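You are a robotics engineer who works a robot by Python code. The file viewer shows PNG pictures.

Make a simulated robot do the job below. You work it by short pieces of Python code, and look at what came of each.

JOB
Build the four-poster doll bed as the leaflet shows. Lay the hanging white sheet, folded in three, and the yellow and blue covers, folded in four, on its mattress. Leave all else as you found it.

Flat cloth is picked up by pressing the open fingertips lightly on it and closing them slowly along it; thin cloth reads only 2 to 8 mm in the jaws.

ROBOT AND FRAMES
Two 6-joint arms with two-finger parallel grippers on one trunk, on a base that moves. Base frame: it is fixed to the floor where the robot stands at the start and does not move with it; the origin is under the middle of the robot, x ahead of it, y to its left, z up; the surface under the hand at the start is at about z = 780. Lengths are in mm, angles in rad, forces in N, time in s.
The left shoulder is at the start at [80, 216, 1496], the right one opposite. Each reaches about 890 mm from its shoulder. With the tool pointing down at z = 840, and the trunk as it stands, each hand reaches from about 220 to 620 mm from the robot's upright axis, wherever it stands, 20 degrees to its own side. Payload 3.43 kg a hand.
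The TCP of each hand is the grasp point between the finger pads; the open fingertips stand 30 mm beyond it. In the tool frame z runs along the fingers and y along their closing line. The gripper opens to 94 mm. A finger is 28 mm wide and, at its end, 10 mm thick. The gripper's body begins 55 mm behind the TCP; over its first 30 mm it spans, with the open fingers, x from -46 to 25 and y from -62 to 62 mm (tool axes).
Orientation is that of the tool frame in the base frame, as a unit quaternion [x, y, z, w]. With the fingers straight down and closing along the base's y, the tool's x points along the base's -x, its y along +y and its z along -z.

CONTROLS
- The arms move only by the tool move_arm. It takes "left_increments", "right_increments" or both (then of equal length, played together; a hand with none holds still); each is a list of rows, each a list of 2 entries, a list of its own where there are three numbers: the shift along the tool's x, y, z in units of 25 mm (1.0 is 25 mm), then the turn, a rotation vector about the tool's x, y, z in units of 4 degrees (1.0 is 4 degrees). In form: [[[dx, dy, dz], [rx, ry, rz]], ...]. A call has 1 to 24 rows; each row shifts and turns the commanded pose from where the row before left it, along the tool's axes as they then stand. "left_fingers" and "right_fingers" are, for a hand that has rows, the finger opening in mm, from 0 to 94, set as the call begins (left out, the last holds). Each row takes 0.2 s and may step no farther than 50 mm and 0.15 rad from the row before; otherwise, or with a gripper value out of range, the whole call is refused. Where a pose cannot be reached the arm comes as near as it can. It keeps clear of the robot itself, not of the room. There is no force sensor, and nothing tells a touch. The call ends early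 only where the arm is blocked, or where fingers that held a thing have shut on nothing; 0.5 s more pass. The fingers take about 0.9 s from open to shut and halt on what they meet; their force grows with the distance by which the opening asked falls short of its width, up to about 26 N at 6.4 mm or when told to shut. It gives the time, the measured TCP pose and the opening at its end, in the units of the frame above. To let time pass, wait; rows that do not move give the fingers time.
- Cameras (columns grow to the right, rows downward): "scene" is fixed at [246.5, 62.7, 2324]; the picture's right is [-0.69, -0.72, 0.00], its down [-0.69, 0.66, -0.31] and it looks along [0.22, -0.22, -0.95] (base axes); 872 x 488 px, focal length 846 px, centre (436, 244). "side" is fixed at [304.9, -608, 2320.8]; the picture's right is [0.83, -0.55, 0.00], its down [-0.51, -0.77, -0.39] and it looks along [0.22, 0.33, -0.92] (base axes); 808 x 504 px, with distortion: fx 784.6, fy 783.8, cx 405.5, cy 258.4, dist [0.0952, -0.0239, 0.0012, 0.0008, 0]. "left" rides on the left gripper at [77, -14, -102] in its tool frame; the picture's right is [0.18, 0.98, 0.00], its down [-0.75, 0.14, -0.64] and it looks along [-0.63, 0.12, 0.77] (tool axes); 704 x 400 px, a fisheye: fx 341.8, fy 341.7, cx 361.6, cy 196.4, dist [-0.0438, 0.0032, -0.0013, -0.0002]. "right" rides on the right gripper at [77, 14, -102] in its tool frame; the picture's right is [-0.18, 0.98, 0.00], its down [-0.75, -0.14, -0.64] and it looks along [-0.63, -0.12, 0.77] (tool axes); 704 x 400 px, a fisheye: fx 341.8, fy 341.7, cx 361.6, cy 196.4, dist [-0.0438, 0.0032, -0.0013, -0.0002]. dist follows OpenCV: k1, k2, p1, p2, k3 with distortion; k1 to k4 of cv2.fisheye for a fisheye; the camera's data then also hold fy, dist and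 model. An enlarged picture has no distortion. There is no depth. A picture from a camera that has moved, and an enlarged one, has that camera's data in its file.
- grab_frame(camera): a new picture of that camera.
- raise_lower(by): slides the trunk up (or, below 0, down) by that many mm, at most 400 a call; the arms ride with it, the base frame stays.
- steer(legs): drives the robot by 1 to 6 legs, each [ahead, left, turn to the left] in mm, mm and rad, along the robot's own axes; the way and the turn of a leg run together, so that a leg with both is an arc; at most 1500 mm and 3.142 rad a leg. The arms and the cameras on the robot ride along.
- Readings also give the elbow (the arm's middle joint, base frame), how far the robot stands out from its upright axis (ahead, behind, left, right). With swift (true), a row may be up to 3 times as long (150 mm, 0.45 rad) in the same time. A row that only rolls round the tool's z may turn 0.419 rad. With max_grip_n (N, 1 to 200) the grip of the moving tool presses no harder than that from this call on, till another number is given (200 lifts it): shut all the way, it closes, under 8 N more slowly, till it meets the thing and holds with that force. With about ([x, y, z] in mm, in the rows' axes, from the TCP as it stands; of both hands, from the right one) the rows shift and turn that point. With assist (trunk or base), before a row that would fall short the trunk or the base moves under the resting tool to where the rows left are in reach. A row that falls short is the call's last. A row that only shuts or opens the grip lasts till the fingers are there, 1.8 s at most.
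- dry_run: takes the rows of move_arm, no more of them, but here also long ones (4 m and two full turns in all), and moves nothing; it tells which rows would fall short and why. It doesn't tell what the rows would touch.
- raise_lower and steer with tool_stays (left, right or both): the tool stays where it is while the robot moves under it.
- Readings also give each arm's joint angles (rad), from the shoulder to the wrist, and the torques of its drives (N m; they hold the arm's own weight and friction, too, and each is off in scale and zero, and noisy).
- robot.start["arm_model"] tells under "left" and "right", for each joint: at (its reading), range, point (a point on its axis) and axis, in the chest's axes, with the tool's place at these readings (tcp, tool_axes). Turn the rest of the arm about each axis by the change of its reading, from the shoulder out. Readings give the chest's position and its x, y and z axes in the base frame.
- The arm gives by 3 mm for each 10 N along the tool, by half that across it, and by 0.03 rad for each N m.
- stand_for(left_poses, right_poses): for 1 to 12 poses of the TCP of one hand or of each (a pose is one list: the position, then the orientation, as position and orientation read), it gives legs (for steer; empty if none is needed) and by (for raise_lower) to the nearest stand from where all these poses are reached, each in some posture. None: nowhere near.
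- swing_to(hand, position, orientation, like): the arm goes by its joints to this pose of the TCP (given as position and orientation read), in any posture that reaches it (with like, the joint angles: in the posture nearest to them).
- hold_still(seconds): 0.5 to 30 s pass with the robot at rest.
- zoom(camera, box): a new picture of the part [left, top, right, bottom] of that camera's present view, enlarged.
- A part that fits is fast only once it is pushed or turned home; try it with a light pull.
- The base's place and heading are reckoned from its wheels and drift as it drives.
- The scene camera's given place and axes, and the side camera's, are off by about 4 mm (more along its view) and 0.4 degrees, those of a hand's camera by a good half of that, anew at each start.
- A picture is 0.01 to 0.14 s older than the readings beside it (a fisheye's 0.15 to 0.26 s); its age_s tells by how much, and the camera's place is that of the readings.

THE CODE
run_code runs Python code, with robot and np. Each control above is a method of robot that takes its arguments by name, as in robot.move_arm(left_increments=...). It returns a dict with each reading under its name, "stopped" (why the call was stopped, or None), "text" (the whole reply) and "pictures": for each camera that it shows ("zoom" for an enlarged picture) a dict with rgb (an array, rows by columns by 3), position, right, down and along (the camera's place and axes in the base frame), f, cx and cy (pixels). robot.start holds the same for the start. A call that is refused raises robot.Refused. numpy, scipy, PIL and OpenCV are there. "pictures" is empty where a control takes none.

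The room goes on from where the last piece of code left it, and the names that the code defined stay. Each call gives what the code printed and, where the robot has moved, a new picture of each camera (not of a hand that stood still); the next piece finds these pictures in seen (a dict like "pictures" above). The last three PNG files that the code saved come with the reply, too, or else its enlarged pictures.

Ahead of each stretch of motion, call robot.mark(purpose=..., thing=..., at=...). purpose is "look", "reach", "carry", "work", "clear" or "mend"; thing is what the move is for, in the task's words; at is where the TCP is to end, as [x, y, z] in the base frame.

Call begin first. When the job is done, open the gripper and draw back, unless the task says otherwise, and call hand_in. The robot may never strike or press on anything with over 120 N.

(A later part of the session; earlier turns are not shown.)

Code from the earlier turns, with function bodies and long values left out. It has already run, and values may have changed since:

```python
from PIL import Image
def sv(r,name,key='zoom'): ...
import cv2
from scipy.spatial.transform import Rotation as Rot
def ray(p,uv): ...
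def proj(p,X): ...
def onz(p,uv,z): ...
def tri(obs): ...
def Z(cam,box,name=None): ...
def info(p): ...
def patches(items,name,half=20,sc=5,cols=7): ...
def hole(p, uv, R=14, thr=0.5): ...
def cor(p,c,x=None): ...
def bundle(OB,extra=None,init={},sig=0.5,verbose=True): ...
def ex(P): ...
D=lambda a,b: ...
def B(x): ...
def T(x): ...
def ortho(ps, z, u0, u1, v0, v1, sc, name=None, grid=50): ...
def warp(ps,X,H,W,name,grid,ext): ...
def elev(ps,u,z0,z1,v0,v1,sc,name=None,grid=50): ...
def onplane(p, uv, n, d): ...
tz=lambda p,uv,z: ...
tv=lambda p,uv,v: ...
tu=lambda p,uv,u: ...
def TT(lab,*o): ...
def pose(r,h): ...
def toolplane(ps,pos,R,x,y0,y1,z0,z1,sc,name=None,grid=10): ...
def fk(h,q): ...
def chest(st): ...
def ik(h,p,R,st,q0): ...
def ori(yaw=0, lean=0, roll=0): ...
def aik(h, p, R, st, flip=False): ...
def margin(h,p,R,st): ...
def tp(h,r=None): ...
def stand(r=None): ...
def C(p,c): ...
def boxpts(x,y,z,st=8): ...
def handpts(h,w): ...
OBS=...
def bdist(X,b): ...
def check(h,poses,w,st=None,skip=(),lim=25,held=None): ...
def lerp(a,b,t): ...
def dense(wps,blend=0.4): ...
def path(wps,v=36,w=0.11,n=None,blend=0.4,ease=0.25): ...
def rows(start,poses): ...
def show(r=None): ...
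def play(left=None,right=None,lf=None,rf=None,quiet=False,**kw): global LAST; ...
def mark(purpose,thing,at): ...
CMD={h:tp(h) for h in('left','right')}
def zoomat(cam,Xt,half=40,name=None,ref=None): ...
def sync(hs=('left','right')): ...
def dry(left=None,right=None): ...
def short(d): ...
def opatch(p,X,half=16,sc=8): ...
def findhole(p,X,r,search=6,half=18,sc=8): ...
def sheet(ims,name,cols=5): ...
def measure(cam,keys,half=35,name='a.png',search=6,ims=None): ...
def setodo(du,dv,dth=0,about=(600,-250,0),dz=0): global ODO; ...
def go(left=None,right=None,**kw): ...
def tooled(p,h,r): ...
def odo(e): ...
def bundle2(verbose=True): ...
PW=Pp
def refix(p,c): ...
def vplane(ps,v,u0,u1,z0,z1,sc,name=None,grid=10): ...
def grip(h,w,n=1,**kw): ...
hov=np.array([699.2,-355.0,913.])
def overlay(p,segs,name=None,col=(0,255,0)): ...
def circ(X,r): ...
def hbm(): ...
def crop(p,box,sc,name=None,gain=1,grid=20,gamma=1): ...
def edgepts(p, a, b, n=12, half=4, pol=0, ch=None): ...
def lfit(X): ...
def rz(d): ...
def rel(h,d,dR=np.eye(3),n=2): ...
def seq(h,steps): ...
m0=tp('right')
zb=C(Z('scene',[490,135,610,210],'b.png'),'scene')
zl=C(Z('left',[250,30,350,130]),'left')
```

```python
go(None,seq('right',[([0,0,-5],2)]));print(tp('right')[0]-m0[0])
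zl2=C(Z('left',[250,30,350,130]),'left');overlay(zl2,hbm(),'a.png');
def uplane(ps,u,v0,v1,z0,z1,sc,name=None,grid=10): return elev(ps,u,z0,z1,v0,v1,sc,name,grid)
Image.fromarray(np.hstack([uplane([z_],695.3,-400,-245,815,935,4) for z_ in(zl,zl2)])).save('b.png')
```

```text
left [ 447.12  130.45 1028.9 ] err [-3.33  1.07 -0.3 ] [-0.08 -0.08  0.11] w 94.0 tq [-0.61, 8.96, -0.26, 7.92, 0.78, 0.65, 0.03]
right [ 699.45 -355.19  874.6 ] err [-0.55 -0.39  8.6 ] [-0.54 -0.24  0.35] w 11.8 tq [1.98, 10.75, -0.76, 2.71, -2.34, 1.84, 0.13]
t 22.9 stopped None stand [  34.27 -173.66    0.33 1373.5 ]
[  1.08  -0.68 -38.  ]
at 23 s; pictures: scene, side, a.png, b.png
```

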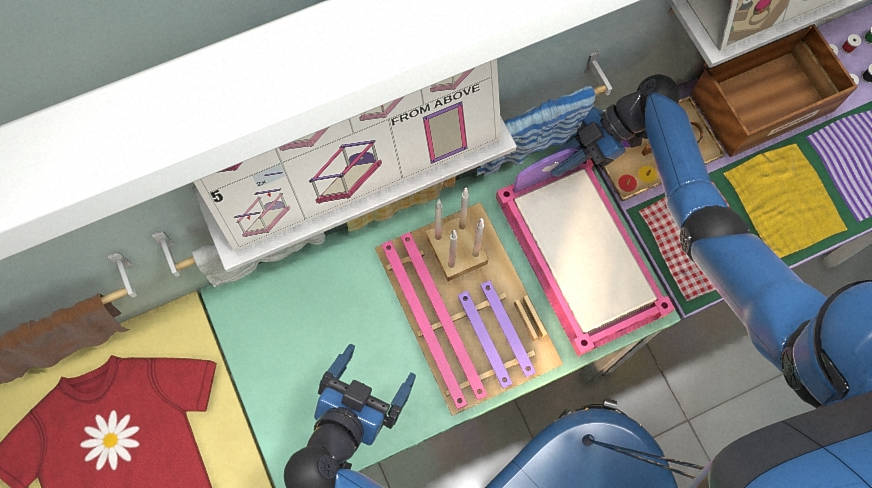

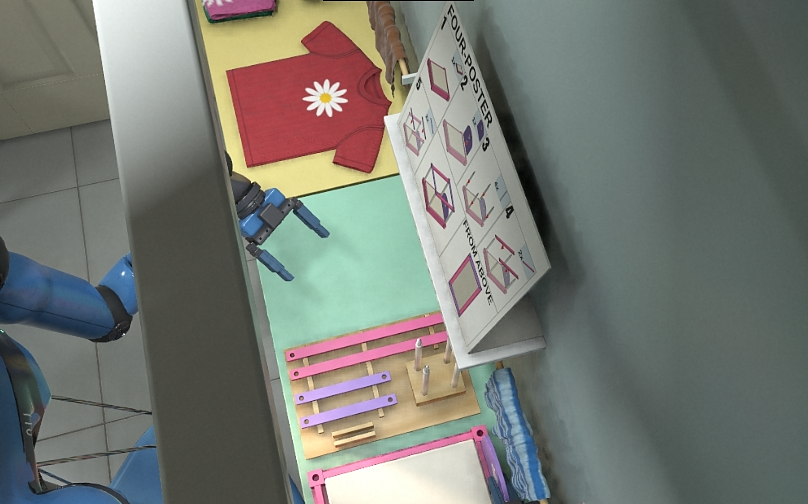

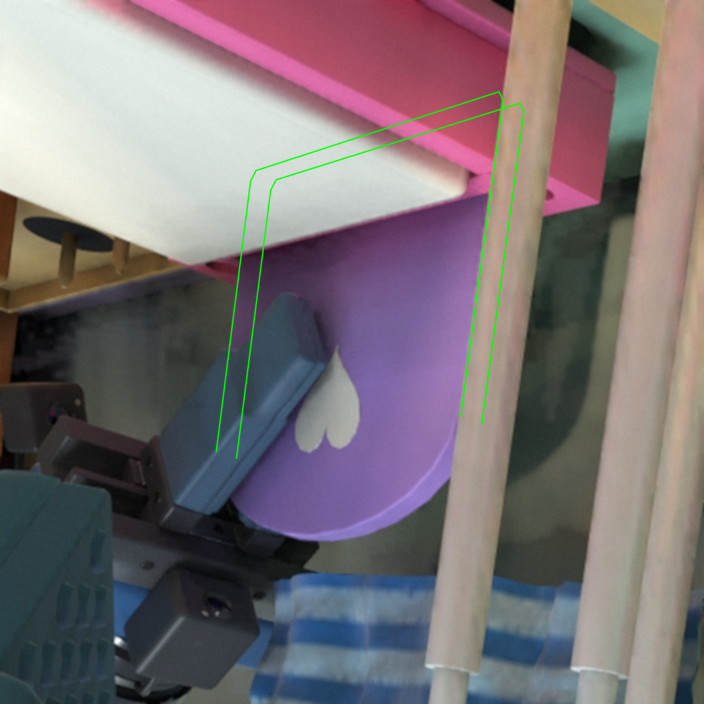

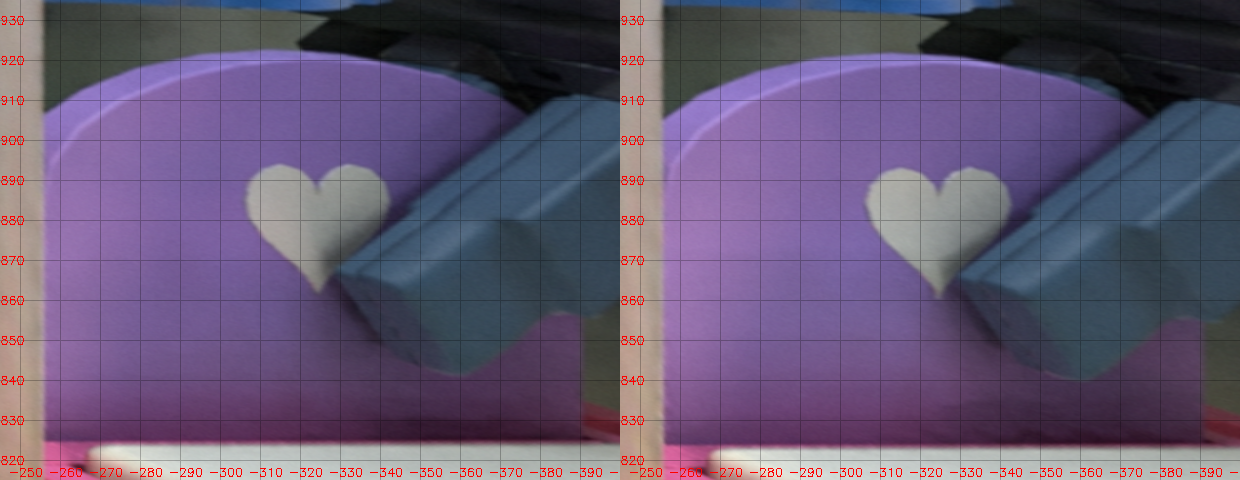

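```python
mark('work','doll bed',CMD['right'][0]+[-12,0,9])
go(None,seq('right',[([0,0,9],2),([-6,0,0],3)]));print(tp('right')[0]-m0[0])
ims=[];Mb=measure('scene',['BFL','BNL','BNR'],half=41,ims=ims,search=10)+measure('side',['BFL','BNL'],half=42,ims=ims,search=10)
```

```text
left [ 450.48  129.6  1028.4 ] err [ 0.03  0.22 -0.8 ] [-0.08  0.08  0.01] w 94.0 tq [-0.96, 8.88, -0.02, 7.56, 0.7, 0.65, 0.02]
right [ 695.3  -354.82  874.6 ] err [ 1.3  -0.02 -0.4 ] [-0.55 -0.61  0.17] w 11.8 tq [0.54, 16.87, -0.74, 6.27, 1.04, -1.61, 0.37]
t 24.3 stopped None stand [  38.65 -175.      0.33 1373.4 ]
[ -3.06  -0.32 -38.  ]
scene BFL [ 696.74 -238.79] d [-2.41  0.25] score 147
scene BNL [ 380.88 -238.8 ] d [-2.4   0.57] score 108
scene BNR [ 380.81 -404.64] d [-2.59  0.62] score 146
side BFL [ 696.89 -238.72] d [-2.26  0.32] score 128
side BNL [ 380.99 -238.76] d [-2.29  0.61] score 117
at 24 s; pictures: scene, right, side, a.png
```

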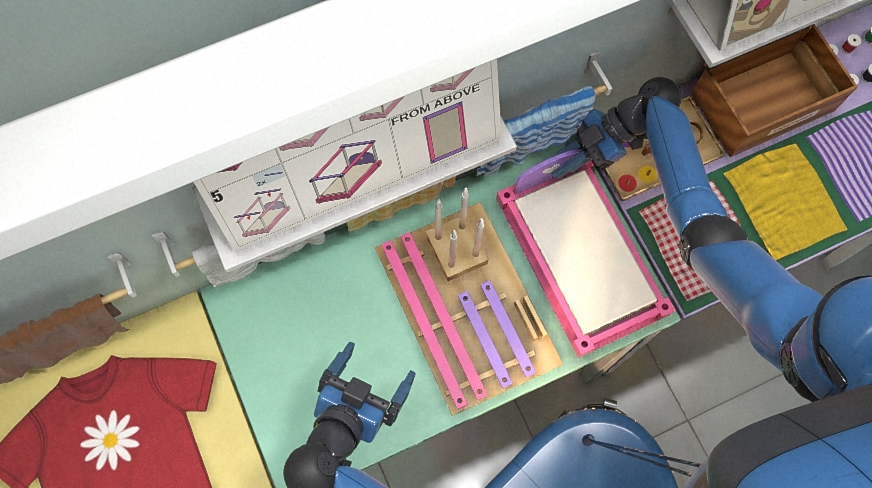

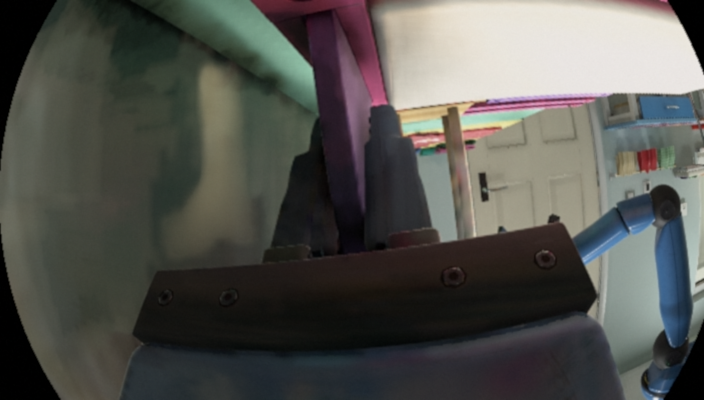

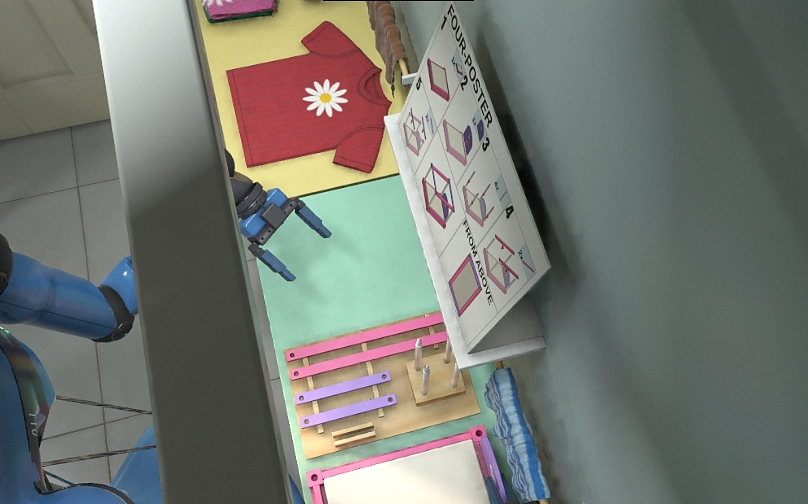

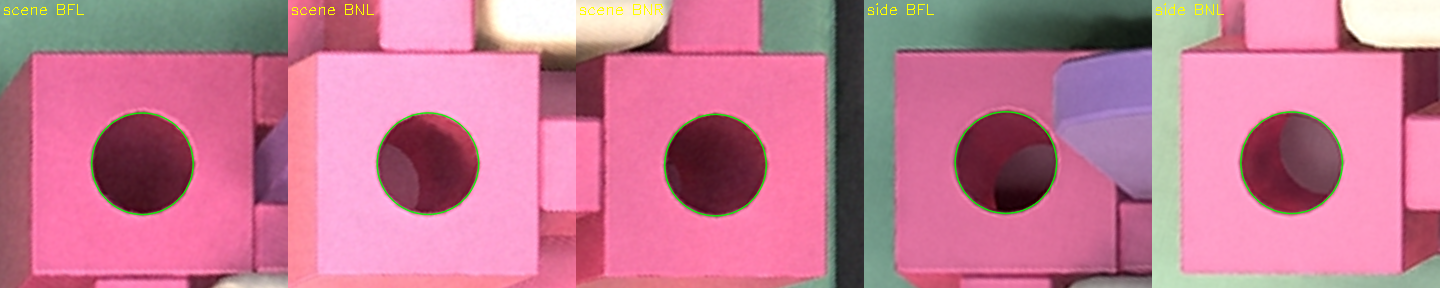

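```python
go(None,seq('right',[([-9.5,0,0],4),([2.5,0,0],1)]),quiet=True)
p0,R0_=CMD['right']
back=(p0-80*R0_[:,2]+[0,0,6],R0_);out=(np.array([610,-400,945.]),ori(62,50))
mark('clear','headboard',out[0])
grip('right',30,quiet=True)
OBS['bed']=((357,702),(-419,-224),(780,831));OBS['hb']=((683,691),(-389.5,-254),(795,919))
pr_=path([CMD['right'],back,out],v=34,blend=0.3);check('right',pr_,30)
go(None,pr_,rf=36)
ims=[];sv_=dict(PW)
for k in('BFL','BFR','BNL','BNR'): PW[k]=PW[k]+[-11,0.5,0]
Mb=measure('scene',['BFL','BFR','BNL','BNR'],half=41,ims=ims,search=6)+measure('side',['BFL','BNL'],half=42,ims=ims,search=6)
```

```text
right rows 9 joint margin 0.08 {'finger/bed': (23.2, 0), 'finger/hb': (-0.3, 3), 'body/hb': (12.8, 0)}
left [ 449.98  129.53 1028.3 ] err [-0.48  0.15 -0.9 ] [-0.06 -0.03  0.17] w 94.0 tq [-0.84, 9.13, -0.08, 8.08, 0.72, 0.63, 0.03]
right [ 609.42 -399.61  944.7 ] err [-0.58  0.39 -0.3 ] [-0.4  -0.05  0.29] w 35.7 tq [1.16, 11.52, -0.7, 8.36, 1.46, 0.06, 0.16]
t 28.9 stopped None stand [  38.11 -174.98    0.33 1373.4 ]
scene BFL [ 688.01 -239.07] d [-0.13 -0.52] score 145
scene BFR [ 687.49 -404.94] d [-0.72 -0.46] score 141
scene BNL [ 372.18 -238.31] d [-0.1   0.56] score 107
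scene BNR [ 371.73 -404.1 ] d [-0.67  0.67] score 148
side BFL [ 688.13 -239.1 ] d [-0.01 -0.55] score 133
side BNL [ 372.2  -238.34] d [-0.08  0.52] score 115
at 29 s; pictures: scene, right, side, a.png
```

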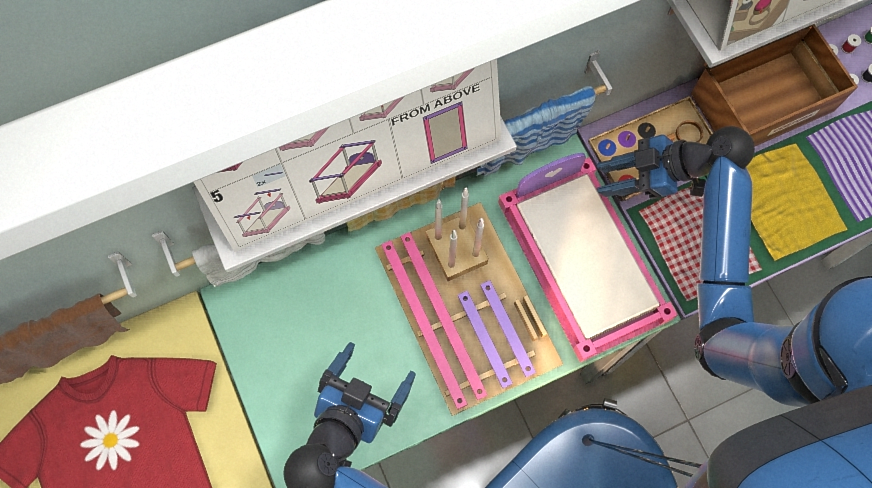

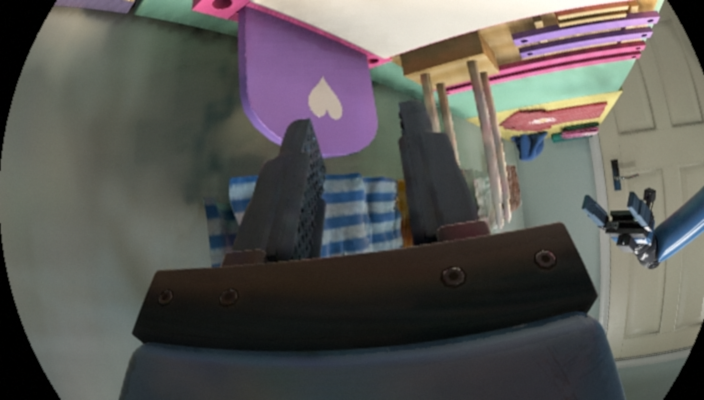

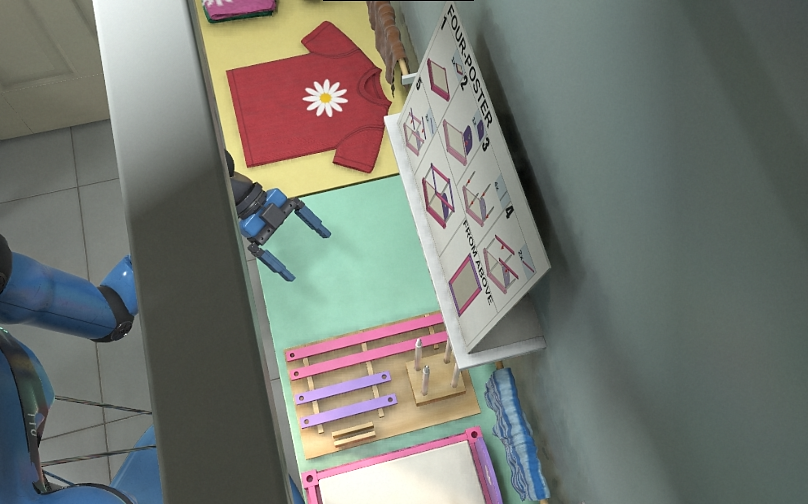

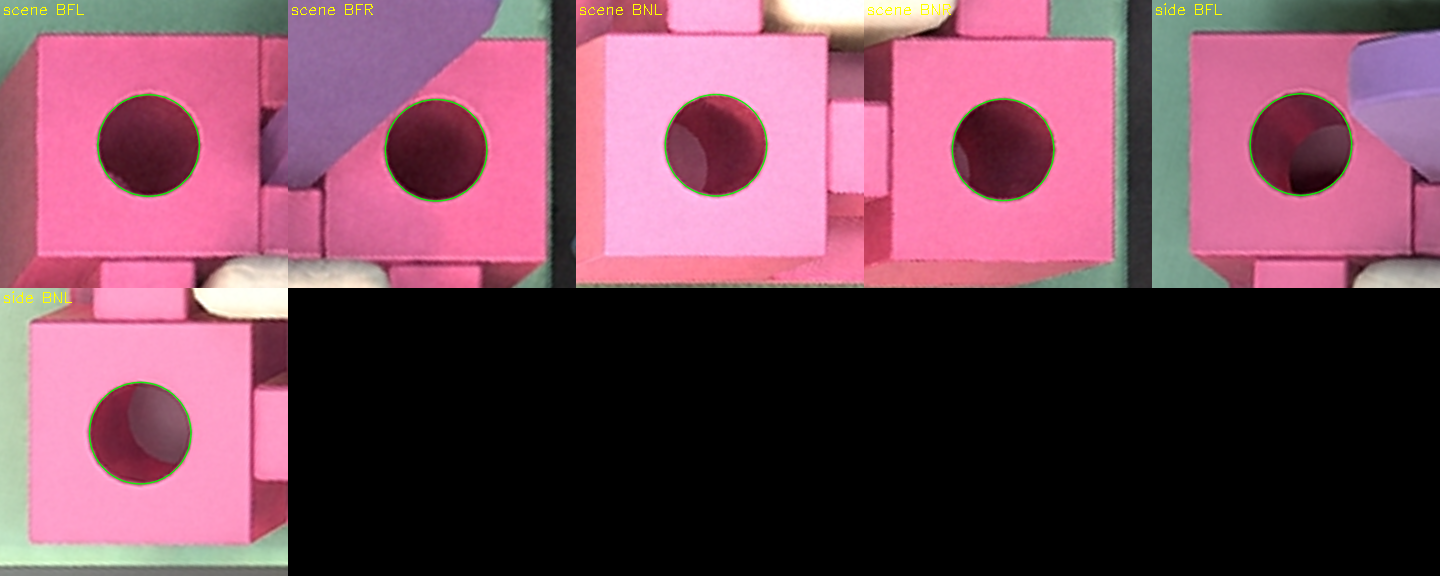

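```python
for k,x in dict(BFL=(688.07,-239.08),BFR=(687.55,-404.95),BNL=(372.19,-238.33),BNR=(371.75,-404.1)).items(): PW[k]=np.array([x[0],x[1],824.3])
OBS['hb']=((683.8,691.8),(-389.5,-254),(795,919))
def postpose(xy,z,yaw=0,lean=45,z0=21):
    R=ori(yaw,lean);return np.array([xy[0],xy[1],z])-z0*R[:,2],R
gp=postpose(PW['tNR'],934);pre=(gp[0]+[-45,0,8],gp[1])
mark('reach','post',gp[0])
LAST=robot.raise_lower(by=117);print(LAST['stopped'],LAST['chest position']);sync()
pr_=path([CMD['right'],([585,-290,1030],ori(15,42)),([545,-165,965],ori(2,45)),pre],v=40,w=0.125);check('right',pr_,36)
print(short(dry(None,pr_)))
```

```text
None [-20.5, -175.5, 1490.2]
right rows 14 joint margin 0.24 {}
every row is in reach
at 31 s; pictures: scene, right, left, side
```

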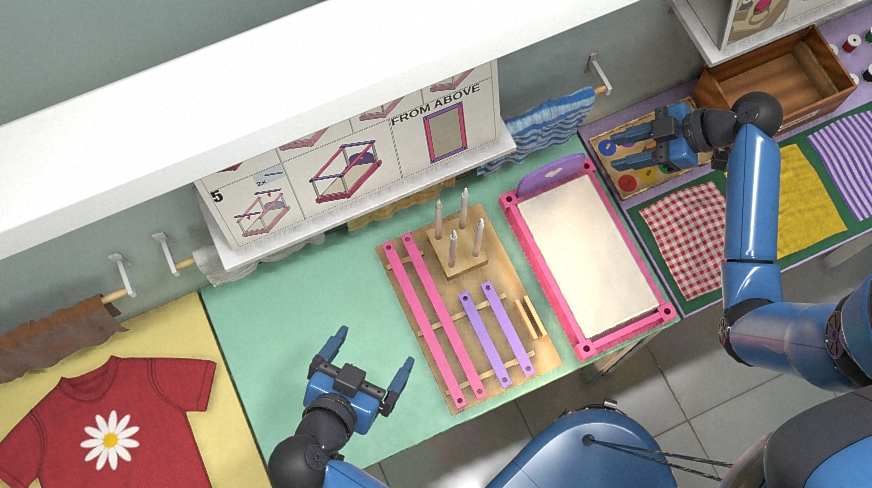

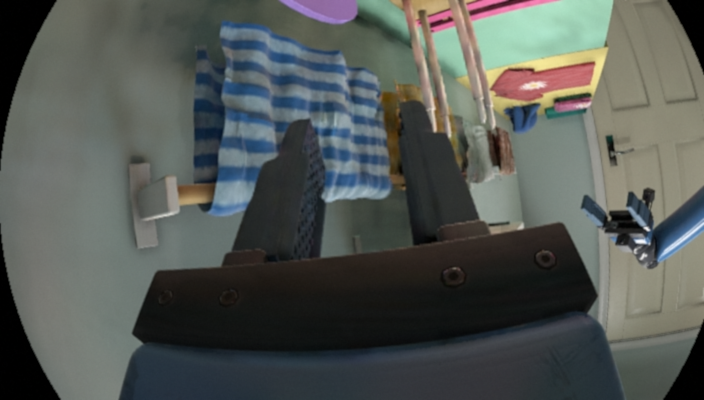

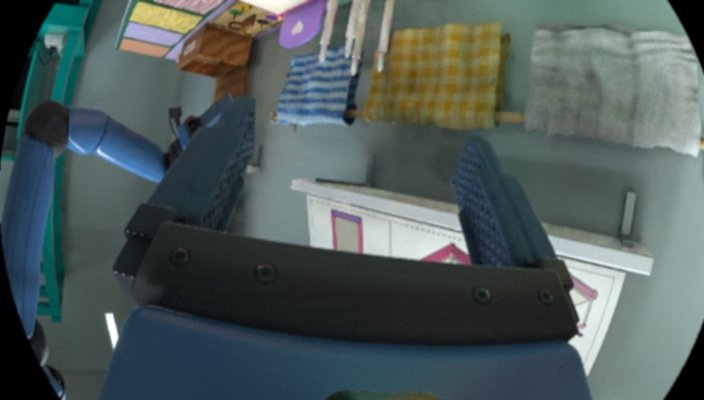

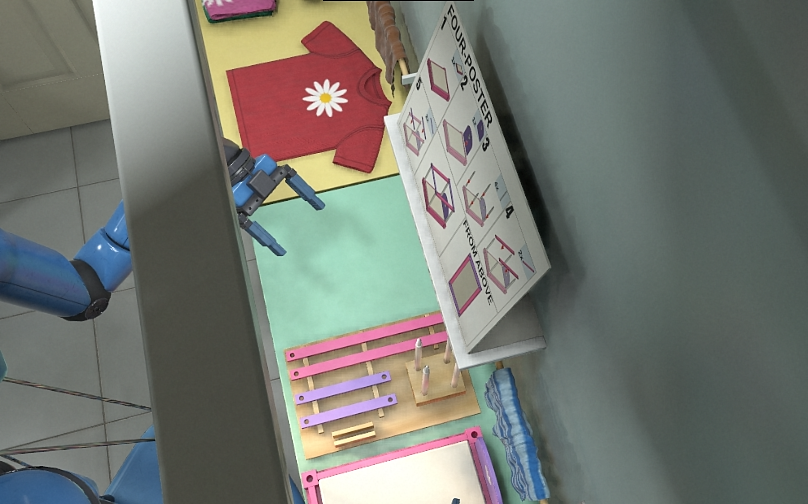

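```python
pr_=path([CMD['right'],([585,-290,1030],ori(15,42)),([540,-150,962],ori(0,45)),pre,gp],v=40,w=0.125);check('right',pr_,36)
go(None,pr_)
def postmodel(top,bot,r=5.65,cam=None):
    top=np.array(top,float);bot=np.array(bot,float);a=(top-bot)/np.linalg.norm(top-bot);o=[]
    if cam is not None:
        n=np.cross(a,T(cam['position'])-bot);n/=np.linalg.norm(n)
        o=[[bot+s*r*n,top-28*a+s*r*n] for s in(1,-1)]
    return o+[circ(bot,r),circ(top-28*a,r),circ(top,1.3)]
za=C(Z('right',[200,0,500,140]),'right');t_=PW['tNR'];overlay(za,postmodel(t_,[t_[0],t_[1],808],cam=za),'a.png');
```

```text
right rows 16 joint margin 0.23 {'finger/pNL': (10.6, 15), 'finger/pNR': (11.6, 15)}
left [ 450.14  129.38 1145.2 ] err [0.06 0.13 0.6 ] [ 0.02 -0.11  0.16] w 94.0 tq [-0.91, 9.26, 0.0, 7.62, 0.76, 0.63, 0.0]
right [ 604.43 -135.47  950.1 ] err [1.21 0.1  1.25] [ 0.24 -0.03 -0.16] w 35.7 tq [1.22, 9.75, -0.75, 9.26, -0.32, 0.63, 0.18]
t 34.4 stopped None stand [  38.17 -174.85    0.33 1490.2 ]
at 34 s; pictures: scene, right, side, a.png
```

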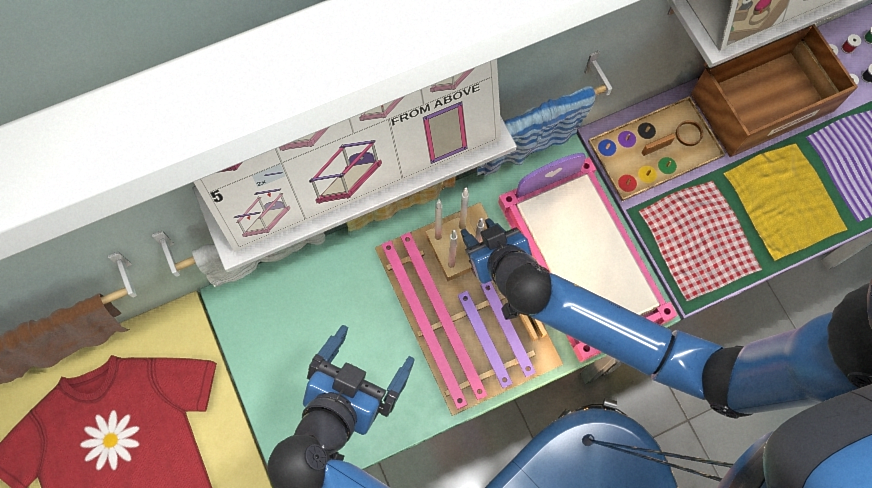

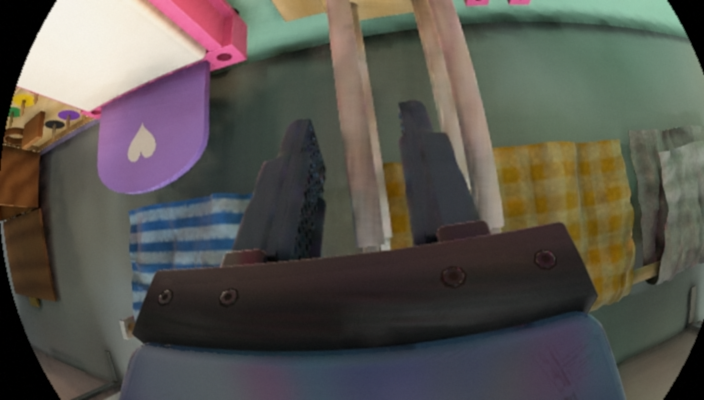

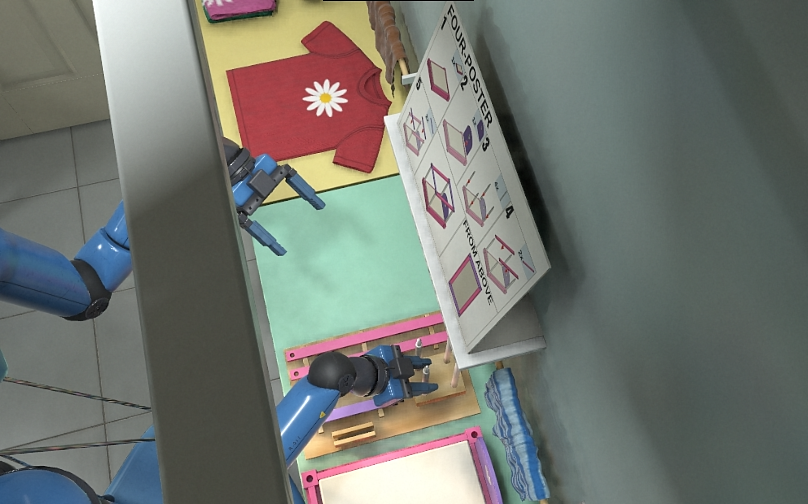

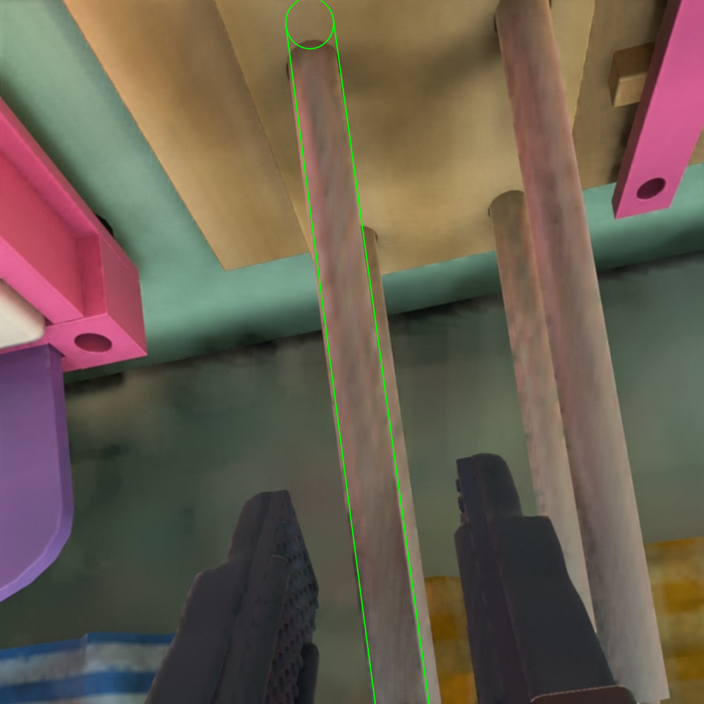

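```python
play(right=rel('right',[-1.5,0,-1],n=1),rf=0,quiet=True);grip('right',0)
PG=tp('right');t_=PW['tNR']
POST=[(np.array(x)-PG[0])@PG[1] for x in(t_,[t_[0],t_[1],785])]   # top, bottom in the tool frame
print(POST)
del OBS['pNR'];OBS['block']=((597,699),(-152,-69),(778,817))
held=np.vstack([np.linspace(POST[0],POST[1],30)+d for d in([6,0,0],[-6,0,0],[0,6,0],[0,-6,0])])
g=CMD['right'];dz=840-785
hov=(g[0]+np.r_[(PW['BFR']-t_)[:2],dz],g[1])
pr_=path([g,(g[0]+[0,0,78],g[1]),(hov[0]+[-62,20,22],g[1]),(hov[0]+[0,0,12],g[1]),hov],v=34,blend=0.3);check('right',pr_,11,held=held)
mark('carry','post',hov[0]);go(None,pr_)
```

```text
left [ 450.07  129.25 1145.3 ] err [0.  0.  0.7] [ 0.02 -0.11  0.16] w 94.0 tq [-0.9, 9.21, -0.47, 7.96, 0.74, 0.62, 0.02]
right [ 602.72 -135.74  949.6 ] err [ 1.01 -0.17  1.75] [ 0.02  0.04 -0.26] w 10.6 tq [0.59, 9.95, -0.7, 9.11, -0.31, 0.57, 0.25]
t 35.4 stopped None stand [  38.01 -175.01    0.33 1490.2 ]
[array([-49.45,   0.26, -27.81]), array([105.45,   0.2 , 127.31])]
right rows 15 joint margin 0.54 {'held/table': (9.1, 0), 'held/board': (4.1, 0), 'held/block': (-16.6, 0), 'finger/pNL': (23.1, 2), 'held/bed': (3.0, 14), 'held/hb': (9.2, 13)}
left [ 449.85  129.28 1145.4 ] err [-0.22  0.03  0.8 ] [ 0.02 -0.11  0.16] w 94.0 tq [-0.89, 9.2, -0.28, 7.88, 0.73, 0.66, 0.02]
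right [ 671.2  -404.82 1003.7 ] err [0.   0.13 0.85] [ 0.14 -0.09 -0.22] w 10.6 tq [0.42, 8.97, -0.57, 9.94, 0.32, 0.86, 0.24]
t 38.8 stopped None stand [  37.73 -175.11    0.33 1490.2 ]
at 39 s; pictures: scene, right, side
```

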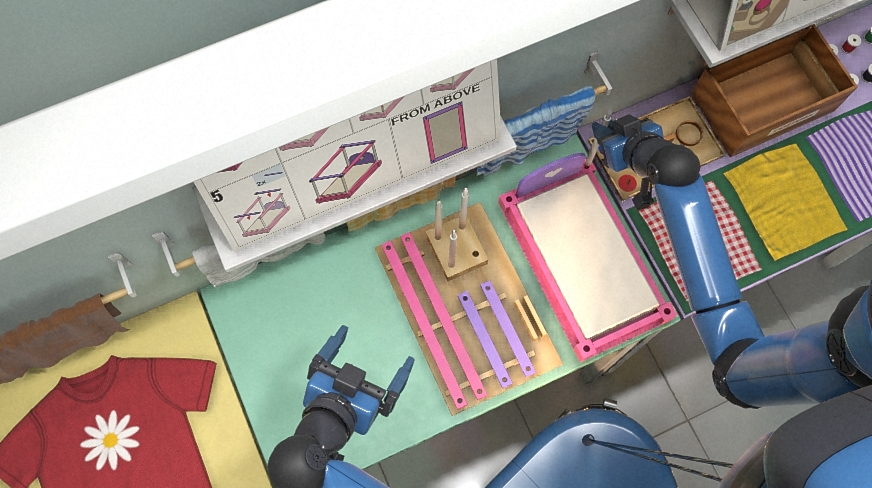

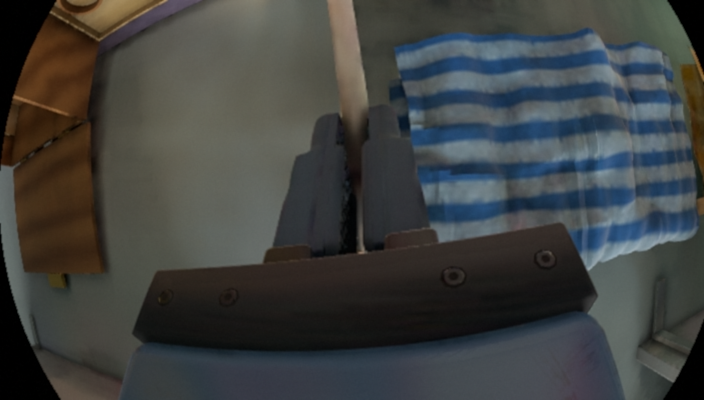

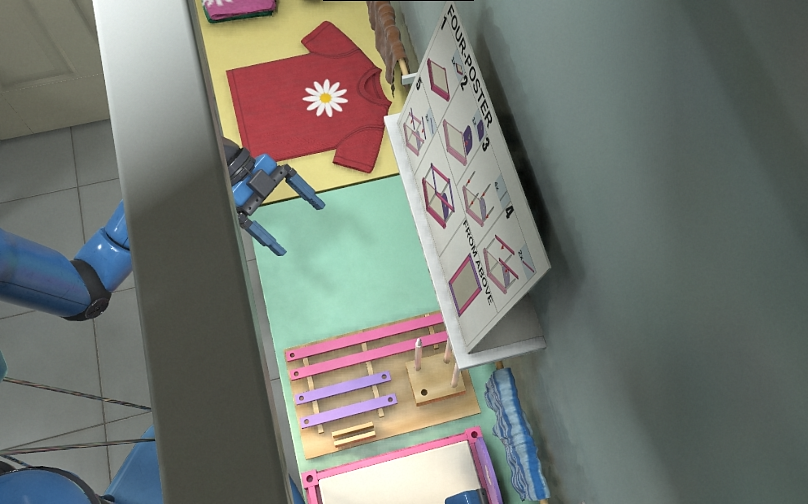

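```python
def postnow(h):
    p,R=tp(h);return [R@x+p for x in POST]
def viewpost(h,k,boxes):
    top,bot=postnow(h);out=[]
    for (c,b),n in zip(boxes,('a.png','b.png','c.png')):
        if b is None: p=C(zoomat(c,(bot+PW[k])/2,41),c)
        else: p=C(Z(c,b),c)
        overlay(p,postmodel(top,bot,5.8,p)+[(circ(PW[k],6.35),(0,255,255))],n);out.append(p)
    print('top',top,'bot',bot,'socket',PW[k]);return out
vs=viewpost('right','BFR',[('right',[160,0,480,10]),('scene',[530,100,675,182])])
```

```text
top [ 686.42 -404.77 1058.35] bot [ 686.92 -404.27  839.14] socket [ 687.55 -404.95  824.3 ]
at 39 s; pictures: a.png, b.png
```

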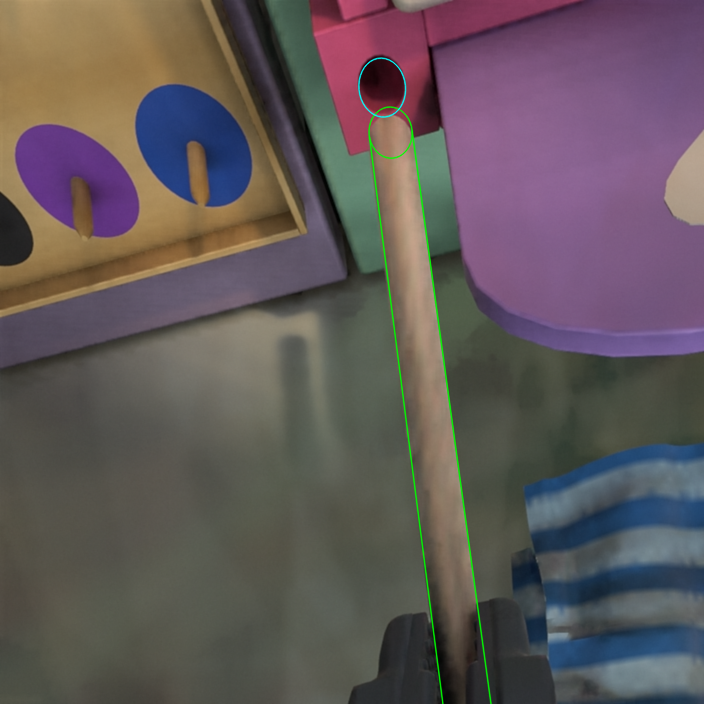

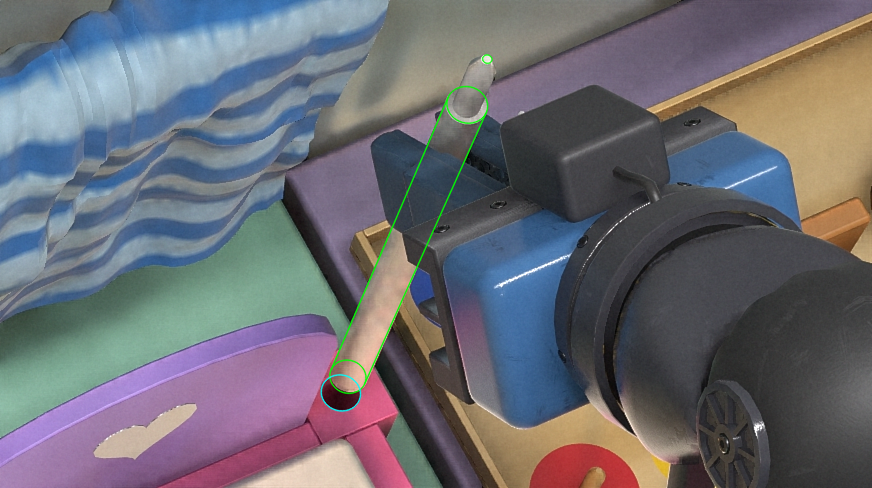

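```python
def fitpost(p,top,bot,s0=6,s1=70,rng=3.5):
    a=(top-bot)/np.linalg.norm(top-bot);n=np.cross(a,T(p['position'])-bot);n/=np.linalg.norm(n)
    ss=np.arange(s0,s1,0.5);cs=np.arange(-12,12.01,0.1)
    G=bot+ss[:,None,None]*a+cs[None,:,None]*n
    m=proj(p,B(G.reshape(-1,3))).reshape(len(ss),len(cs),2).astype(np.float32)
    im=cv2.remap(p['rgb'].astype(np.float32),m[...,0],m[...,1],cv2.INTER_CUBIC)
    g=np.linalg.norm(np.gradient(cv2.GaussianBlur(im,(0,0),1.5),axis=1),axis=2);g=g/(g.max(1,keepdims=True)+1e-6)
    best=(-1,)
    I=np.arange(len(ss))
    for r in(5.6,5.7,5.8,5.9,6.0):
      for sl in np.arange(-0.03,0.0301,0.002):
        c=np.arange(-rng,rng,0.05)[:,None]+sl*ss[None,:]
        v=sum(g[I[None,:],np.clip(np.round((c+k*r+12)*10).astype(int),0,len(cs)-1)] for k in(1,-1)).mean(1)
        i=v.argmax()
        if v[i]>best[0]: best=(v[i],np.arange(-rng,rng,0.05)[i],sl,r)
    return n,best
def postoffset(h,k,views,s1=70,sock=True):
    top,bot=postnow(h);A=[];b=[];sl=[]
    for p in views:
        n,(sc_,c,slope,r)=fitpost(p,top,bot,s1=s1)
        Y,s2,_=findhole(p,PW[k],6.35,2.0)
        use=Y if (sock and s2>45) else PW[k]
        a=(top-bot)/np.linalg.norm(top-bot);foot=bot+c*n
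        print(' n',n,'score %.2f off %.2f slope %.3f r %.1f'%(sc_,c,slope,r),'socket d',(Y-PW[k])[:2],'s %.0f'%s2,'need %.2f'%((use-foot)[:2]@n[:2]))
        A.append(n[:2]);b.append((use-foot)[:2]@n[:2]);sl.append(slope+a[:2]@n[:2])
    d=np.linalg.lstsq(np.array(A),np.array(b),rcond=None)[0];t=np.linalg.lstsq(np.array(A),np.array(sl),rcond=None)[0]
    print('shift',d,'lean (deg, toward u,v)',np.degrees(t));return d,t
d,t=postoffset('right','BFR',vs)
crop(vs[0],(330,30,450,200),5,'a.png',gain=1.3);crop(vs[1],(290,310,410,430),6,'b.png');
```

```text
n [-0.11 -0.99 -0.  ] score 1.35 off 0.30 slope 0.000 r 6.0 socket d [-0.76  0.01] s 74 need 0.38
 n [-0.76 -0.65 -0.  ] score 1.33 off 0.25 slope -0.002 r 6.0 socket d [-0.04 -0.03] s 77 need -0.24
shift [ 0.71 -0.46] lean (deg, toward u,v) [ 0.04 -0.15]
at 39 s; pictures: a.png, b.png
```

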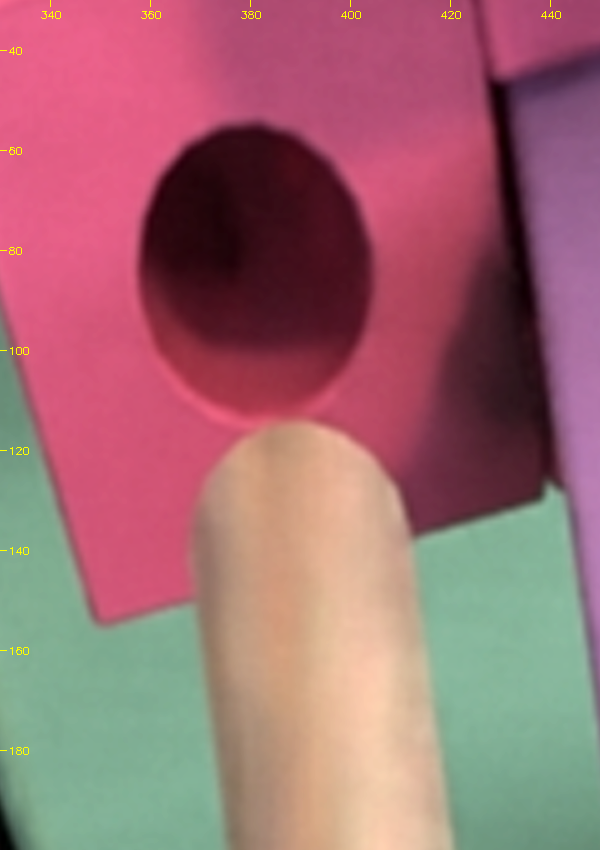

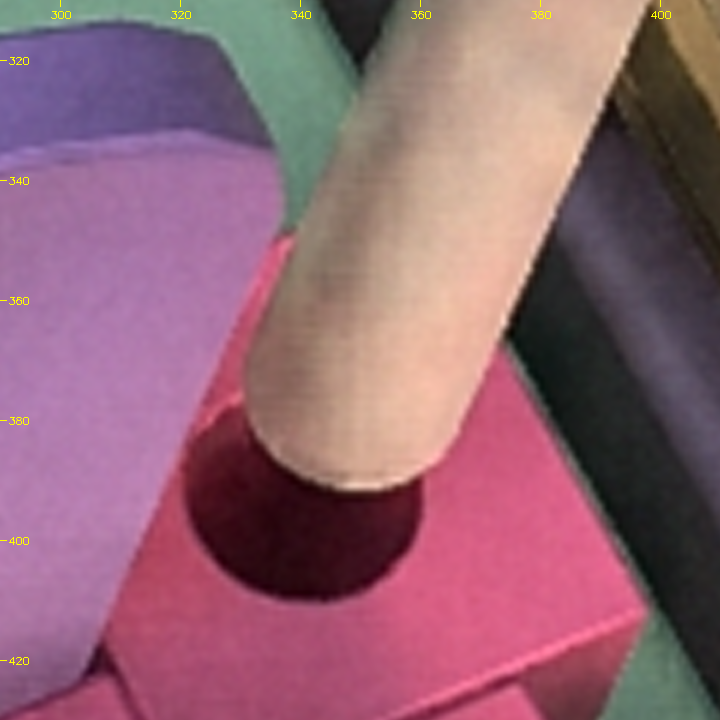

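```python
mark('carry','post',CMD['right'][0]-[0,0,44])
go(None,seq('right',[([d[0],d[1],-9],2),([0,0,-16],4)]));print(postnow('right'))
Z('scene',[530,100,675,182],'a.png');
```

```text
left [ 448.9   129.58 1145.7 ] err [-1.17  0.34  1.1 ] [ 0.08 -0.08 -0.01] w 94.0 tq [-0.93, 8.92, -0.33, 7.91, 0.72, 0.66, 0.03]
right [ 671.68 -405.29  983.3 ] err [-0.23  0.11  5.45] [ 0.05 -0.43 -0.14] w 10.6 tq [0.7, 5.8, -0.68, 5.66, 0.35, -0.26, 0.2]
t 40.4 stopped None stand [  36.49 -174.58    0.33 1490.3 ]
[array([ 686.58, -405.12, 1038.04]), array([ 688.37, -404.99,  818.83])]
at 40 s; pictures: scene, right, side, a.png
```

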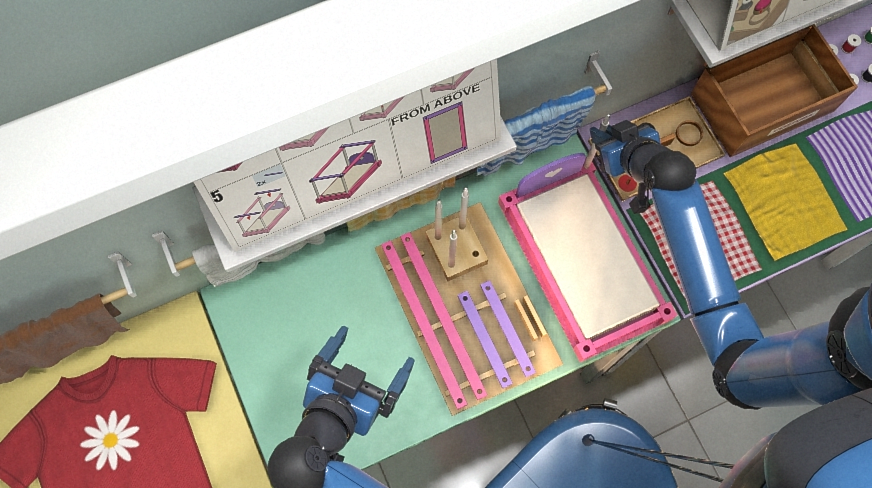

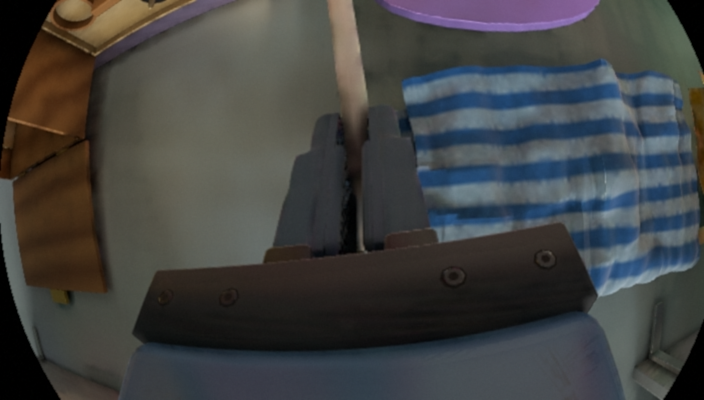

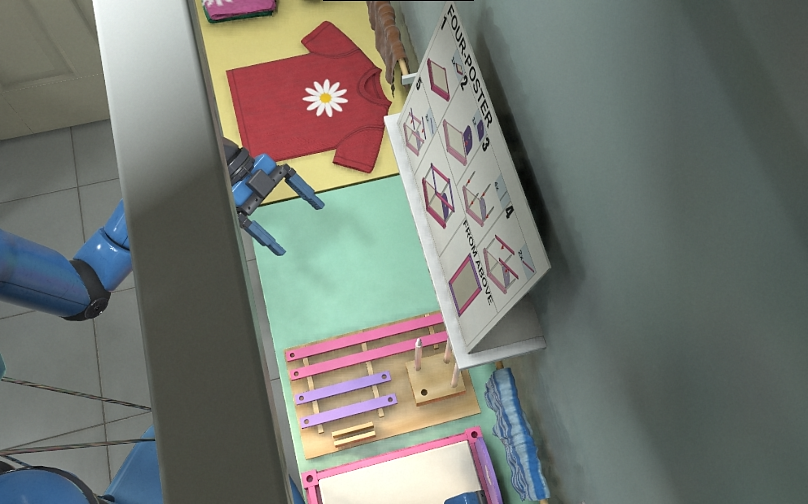

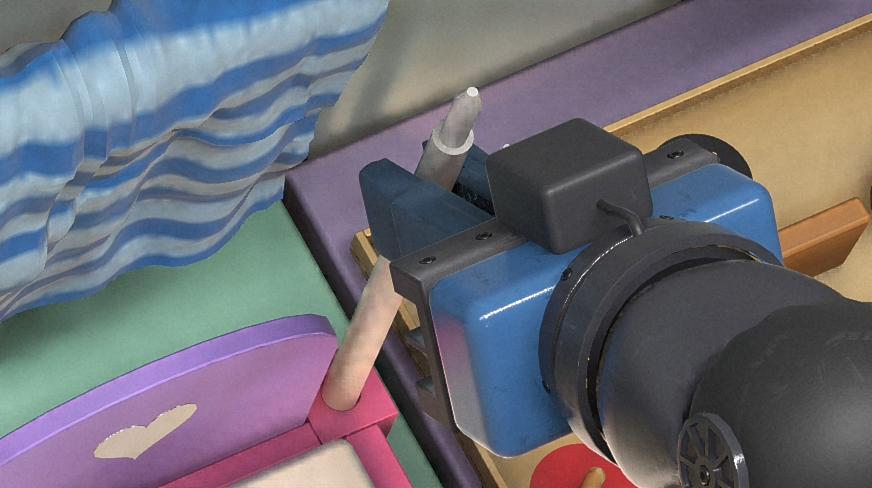

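```python
mark('work','post',CMD['right'][0]-[0,0,20])
go(None,seq('right',[([0,0,-24],6)]));print(postnow('right'))
vs=viewpost('right','BFR',[('scene',[530,100,675,182]),('right',[160,0,480,10])])
```

```text
left [ 448.65  129.71 1145.8 ] err [-1.43  0.46  1.2 ] [ 0.08 -0.08 -0.01] w 94.0 tq [-1.02, 9.51, -0.13, 8.02, 0.73, 0.63, 0.03]
right [ 671.59 -405.33  961.1 ] err [-0.33  0.08  7.25] [ 0.01 -0.59 -0.3 ] w 10.6 tq [0.42, 4.44, -0.77, 3.36, 0.27, -0.97, 0.25]
t 41.9 stopped None stand [  36.24 -174.46    0.33 1490.2 ]
[array([ 686.33, -405.16, 1015.88]), array([ 688.73, -405.18,  796.68])]
top [ 686.33 -405.16 1015.88] bot [ 688.73 -405.18  796.68] socket [ 687.55 -404.95  824.3 ]
at 42 s; pictures: scene, right, side, a.png, b.png
```

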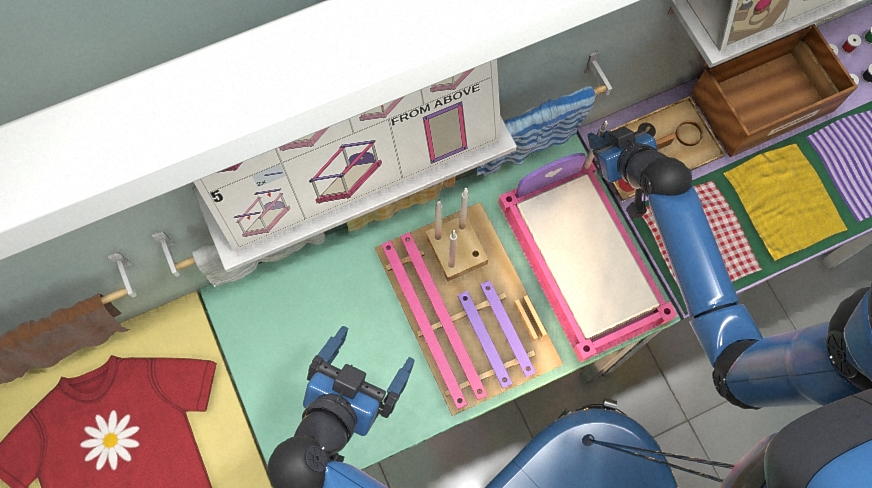

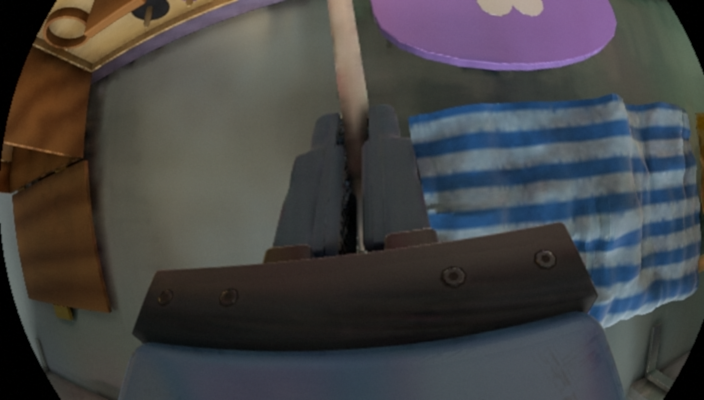

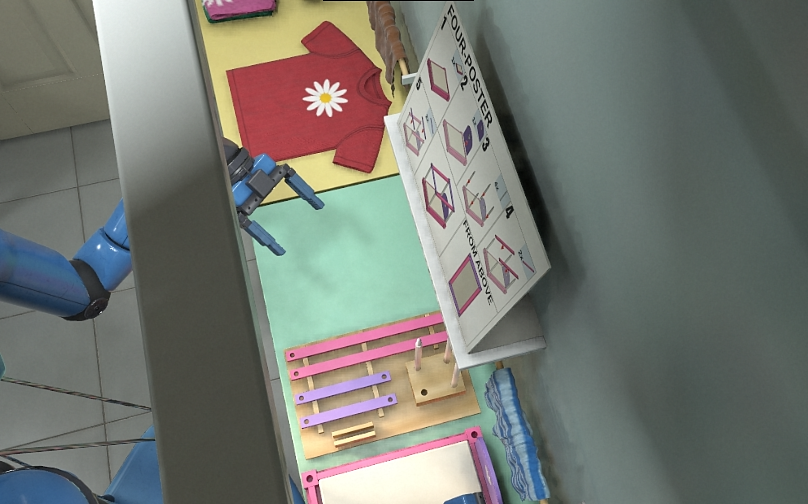

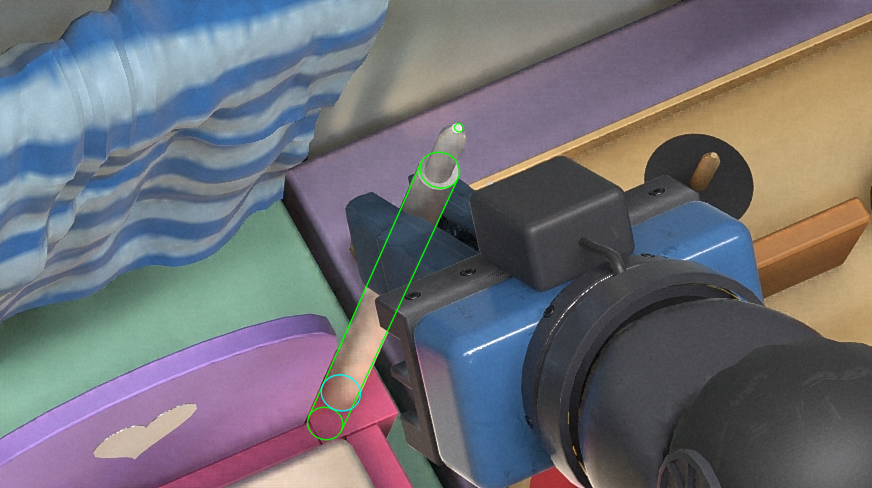

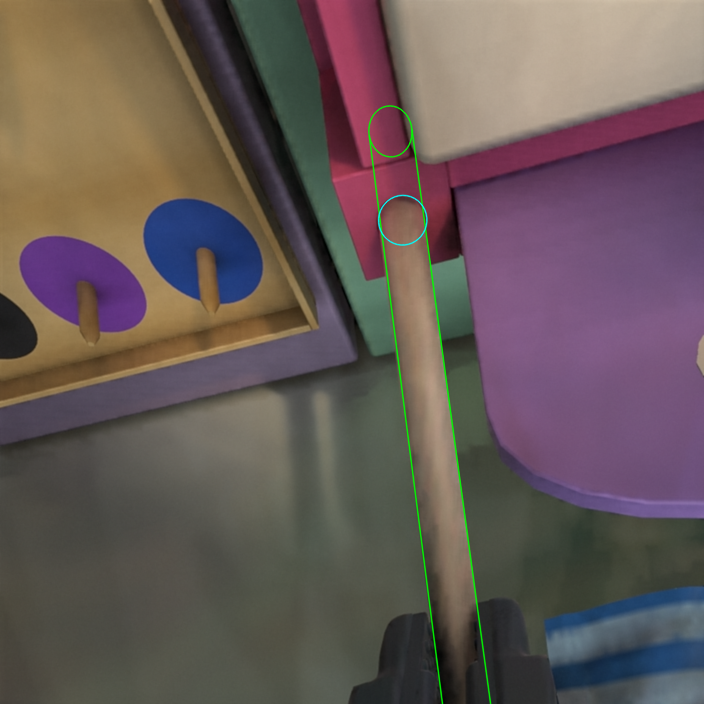

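```python
go(None,seq('right',[([0,0,-6],2)]));print(postnow('right'))
```

```text
left [ 447.82  129.95 1146.  ] err [-2.25  0.7   1.4 ] [ 0.01 -0.16  0.1 ] w 94.0 tq [-0.9, 8.78, -0.27, 7.44, 0.73, 0.68, 0.01]
right [ 671.78 -405.26  958.6 ] err [-0.14  0.15 10.75] [ 0.01 -0.85 -0.2 ] w 10.6 tq [0.5, 1.78, -0.88, 0.35, 0.26, -1.57, 0.17]
t 42.6 stopped None stand [  35.03 -174.03    0.33 1490.3 ]
[array([ 686.27, -405.07, 1013.45]), array([ 689.66, -405.09,  794.26])]
at 43 s; pictures: scene, side
```

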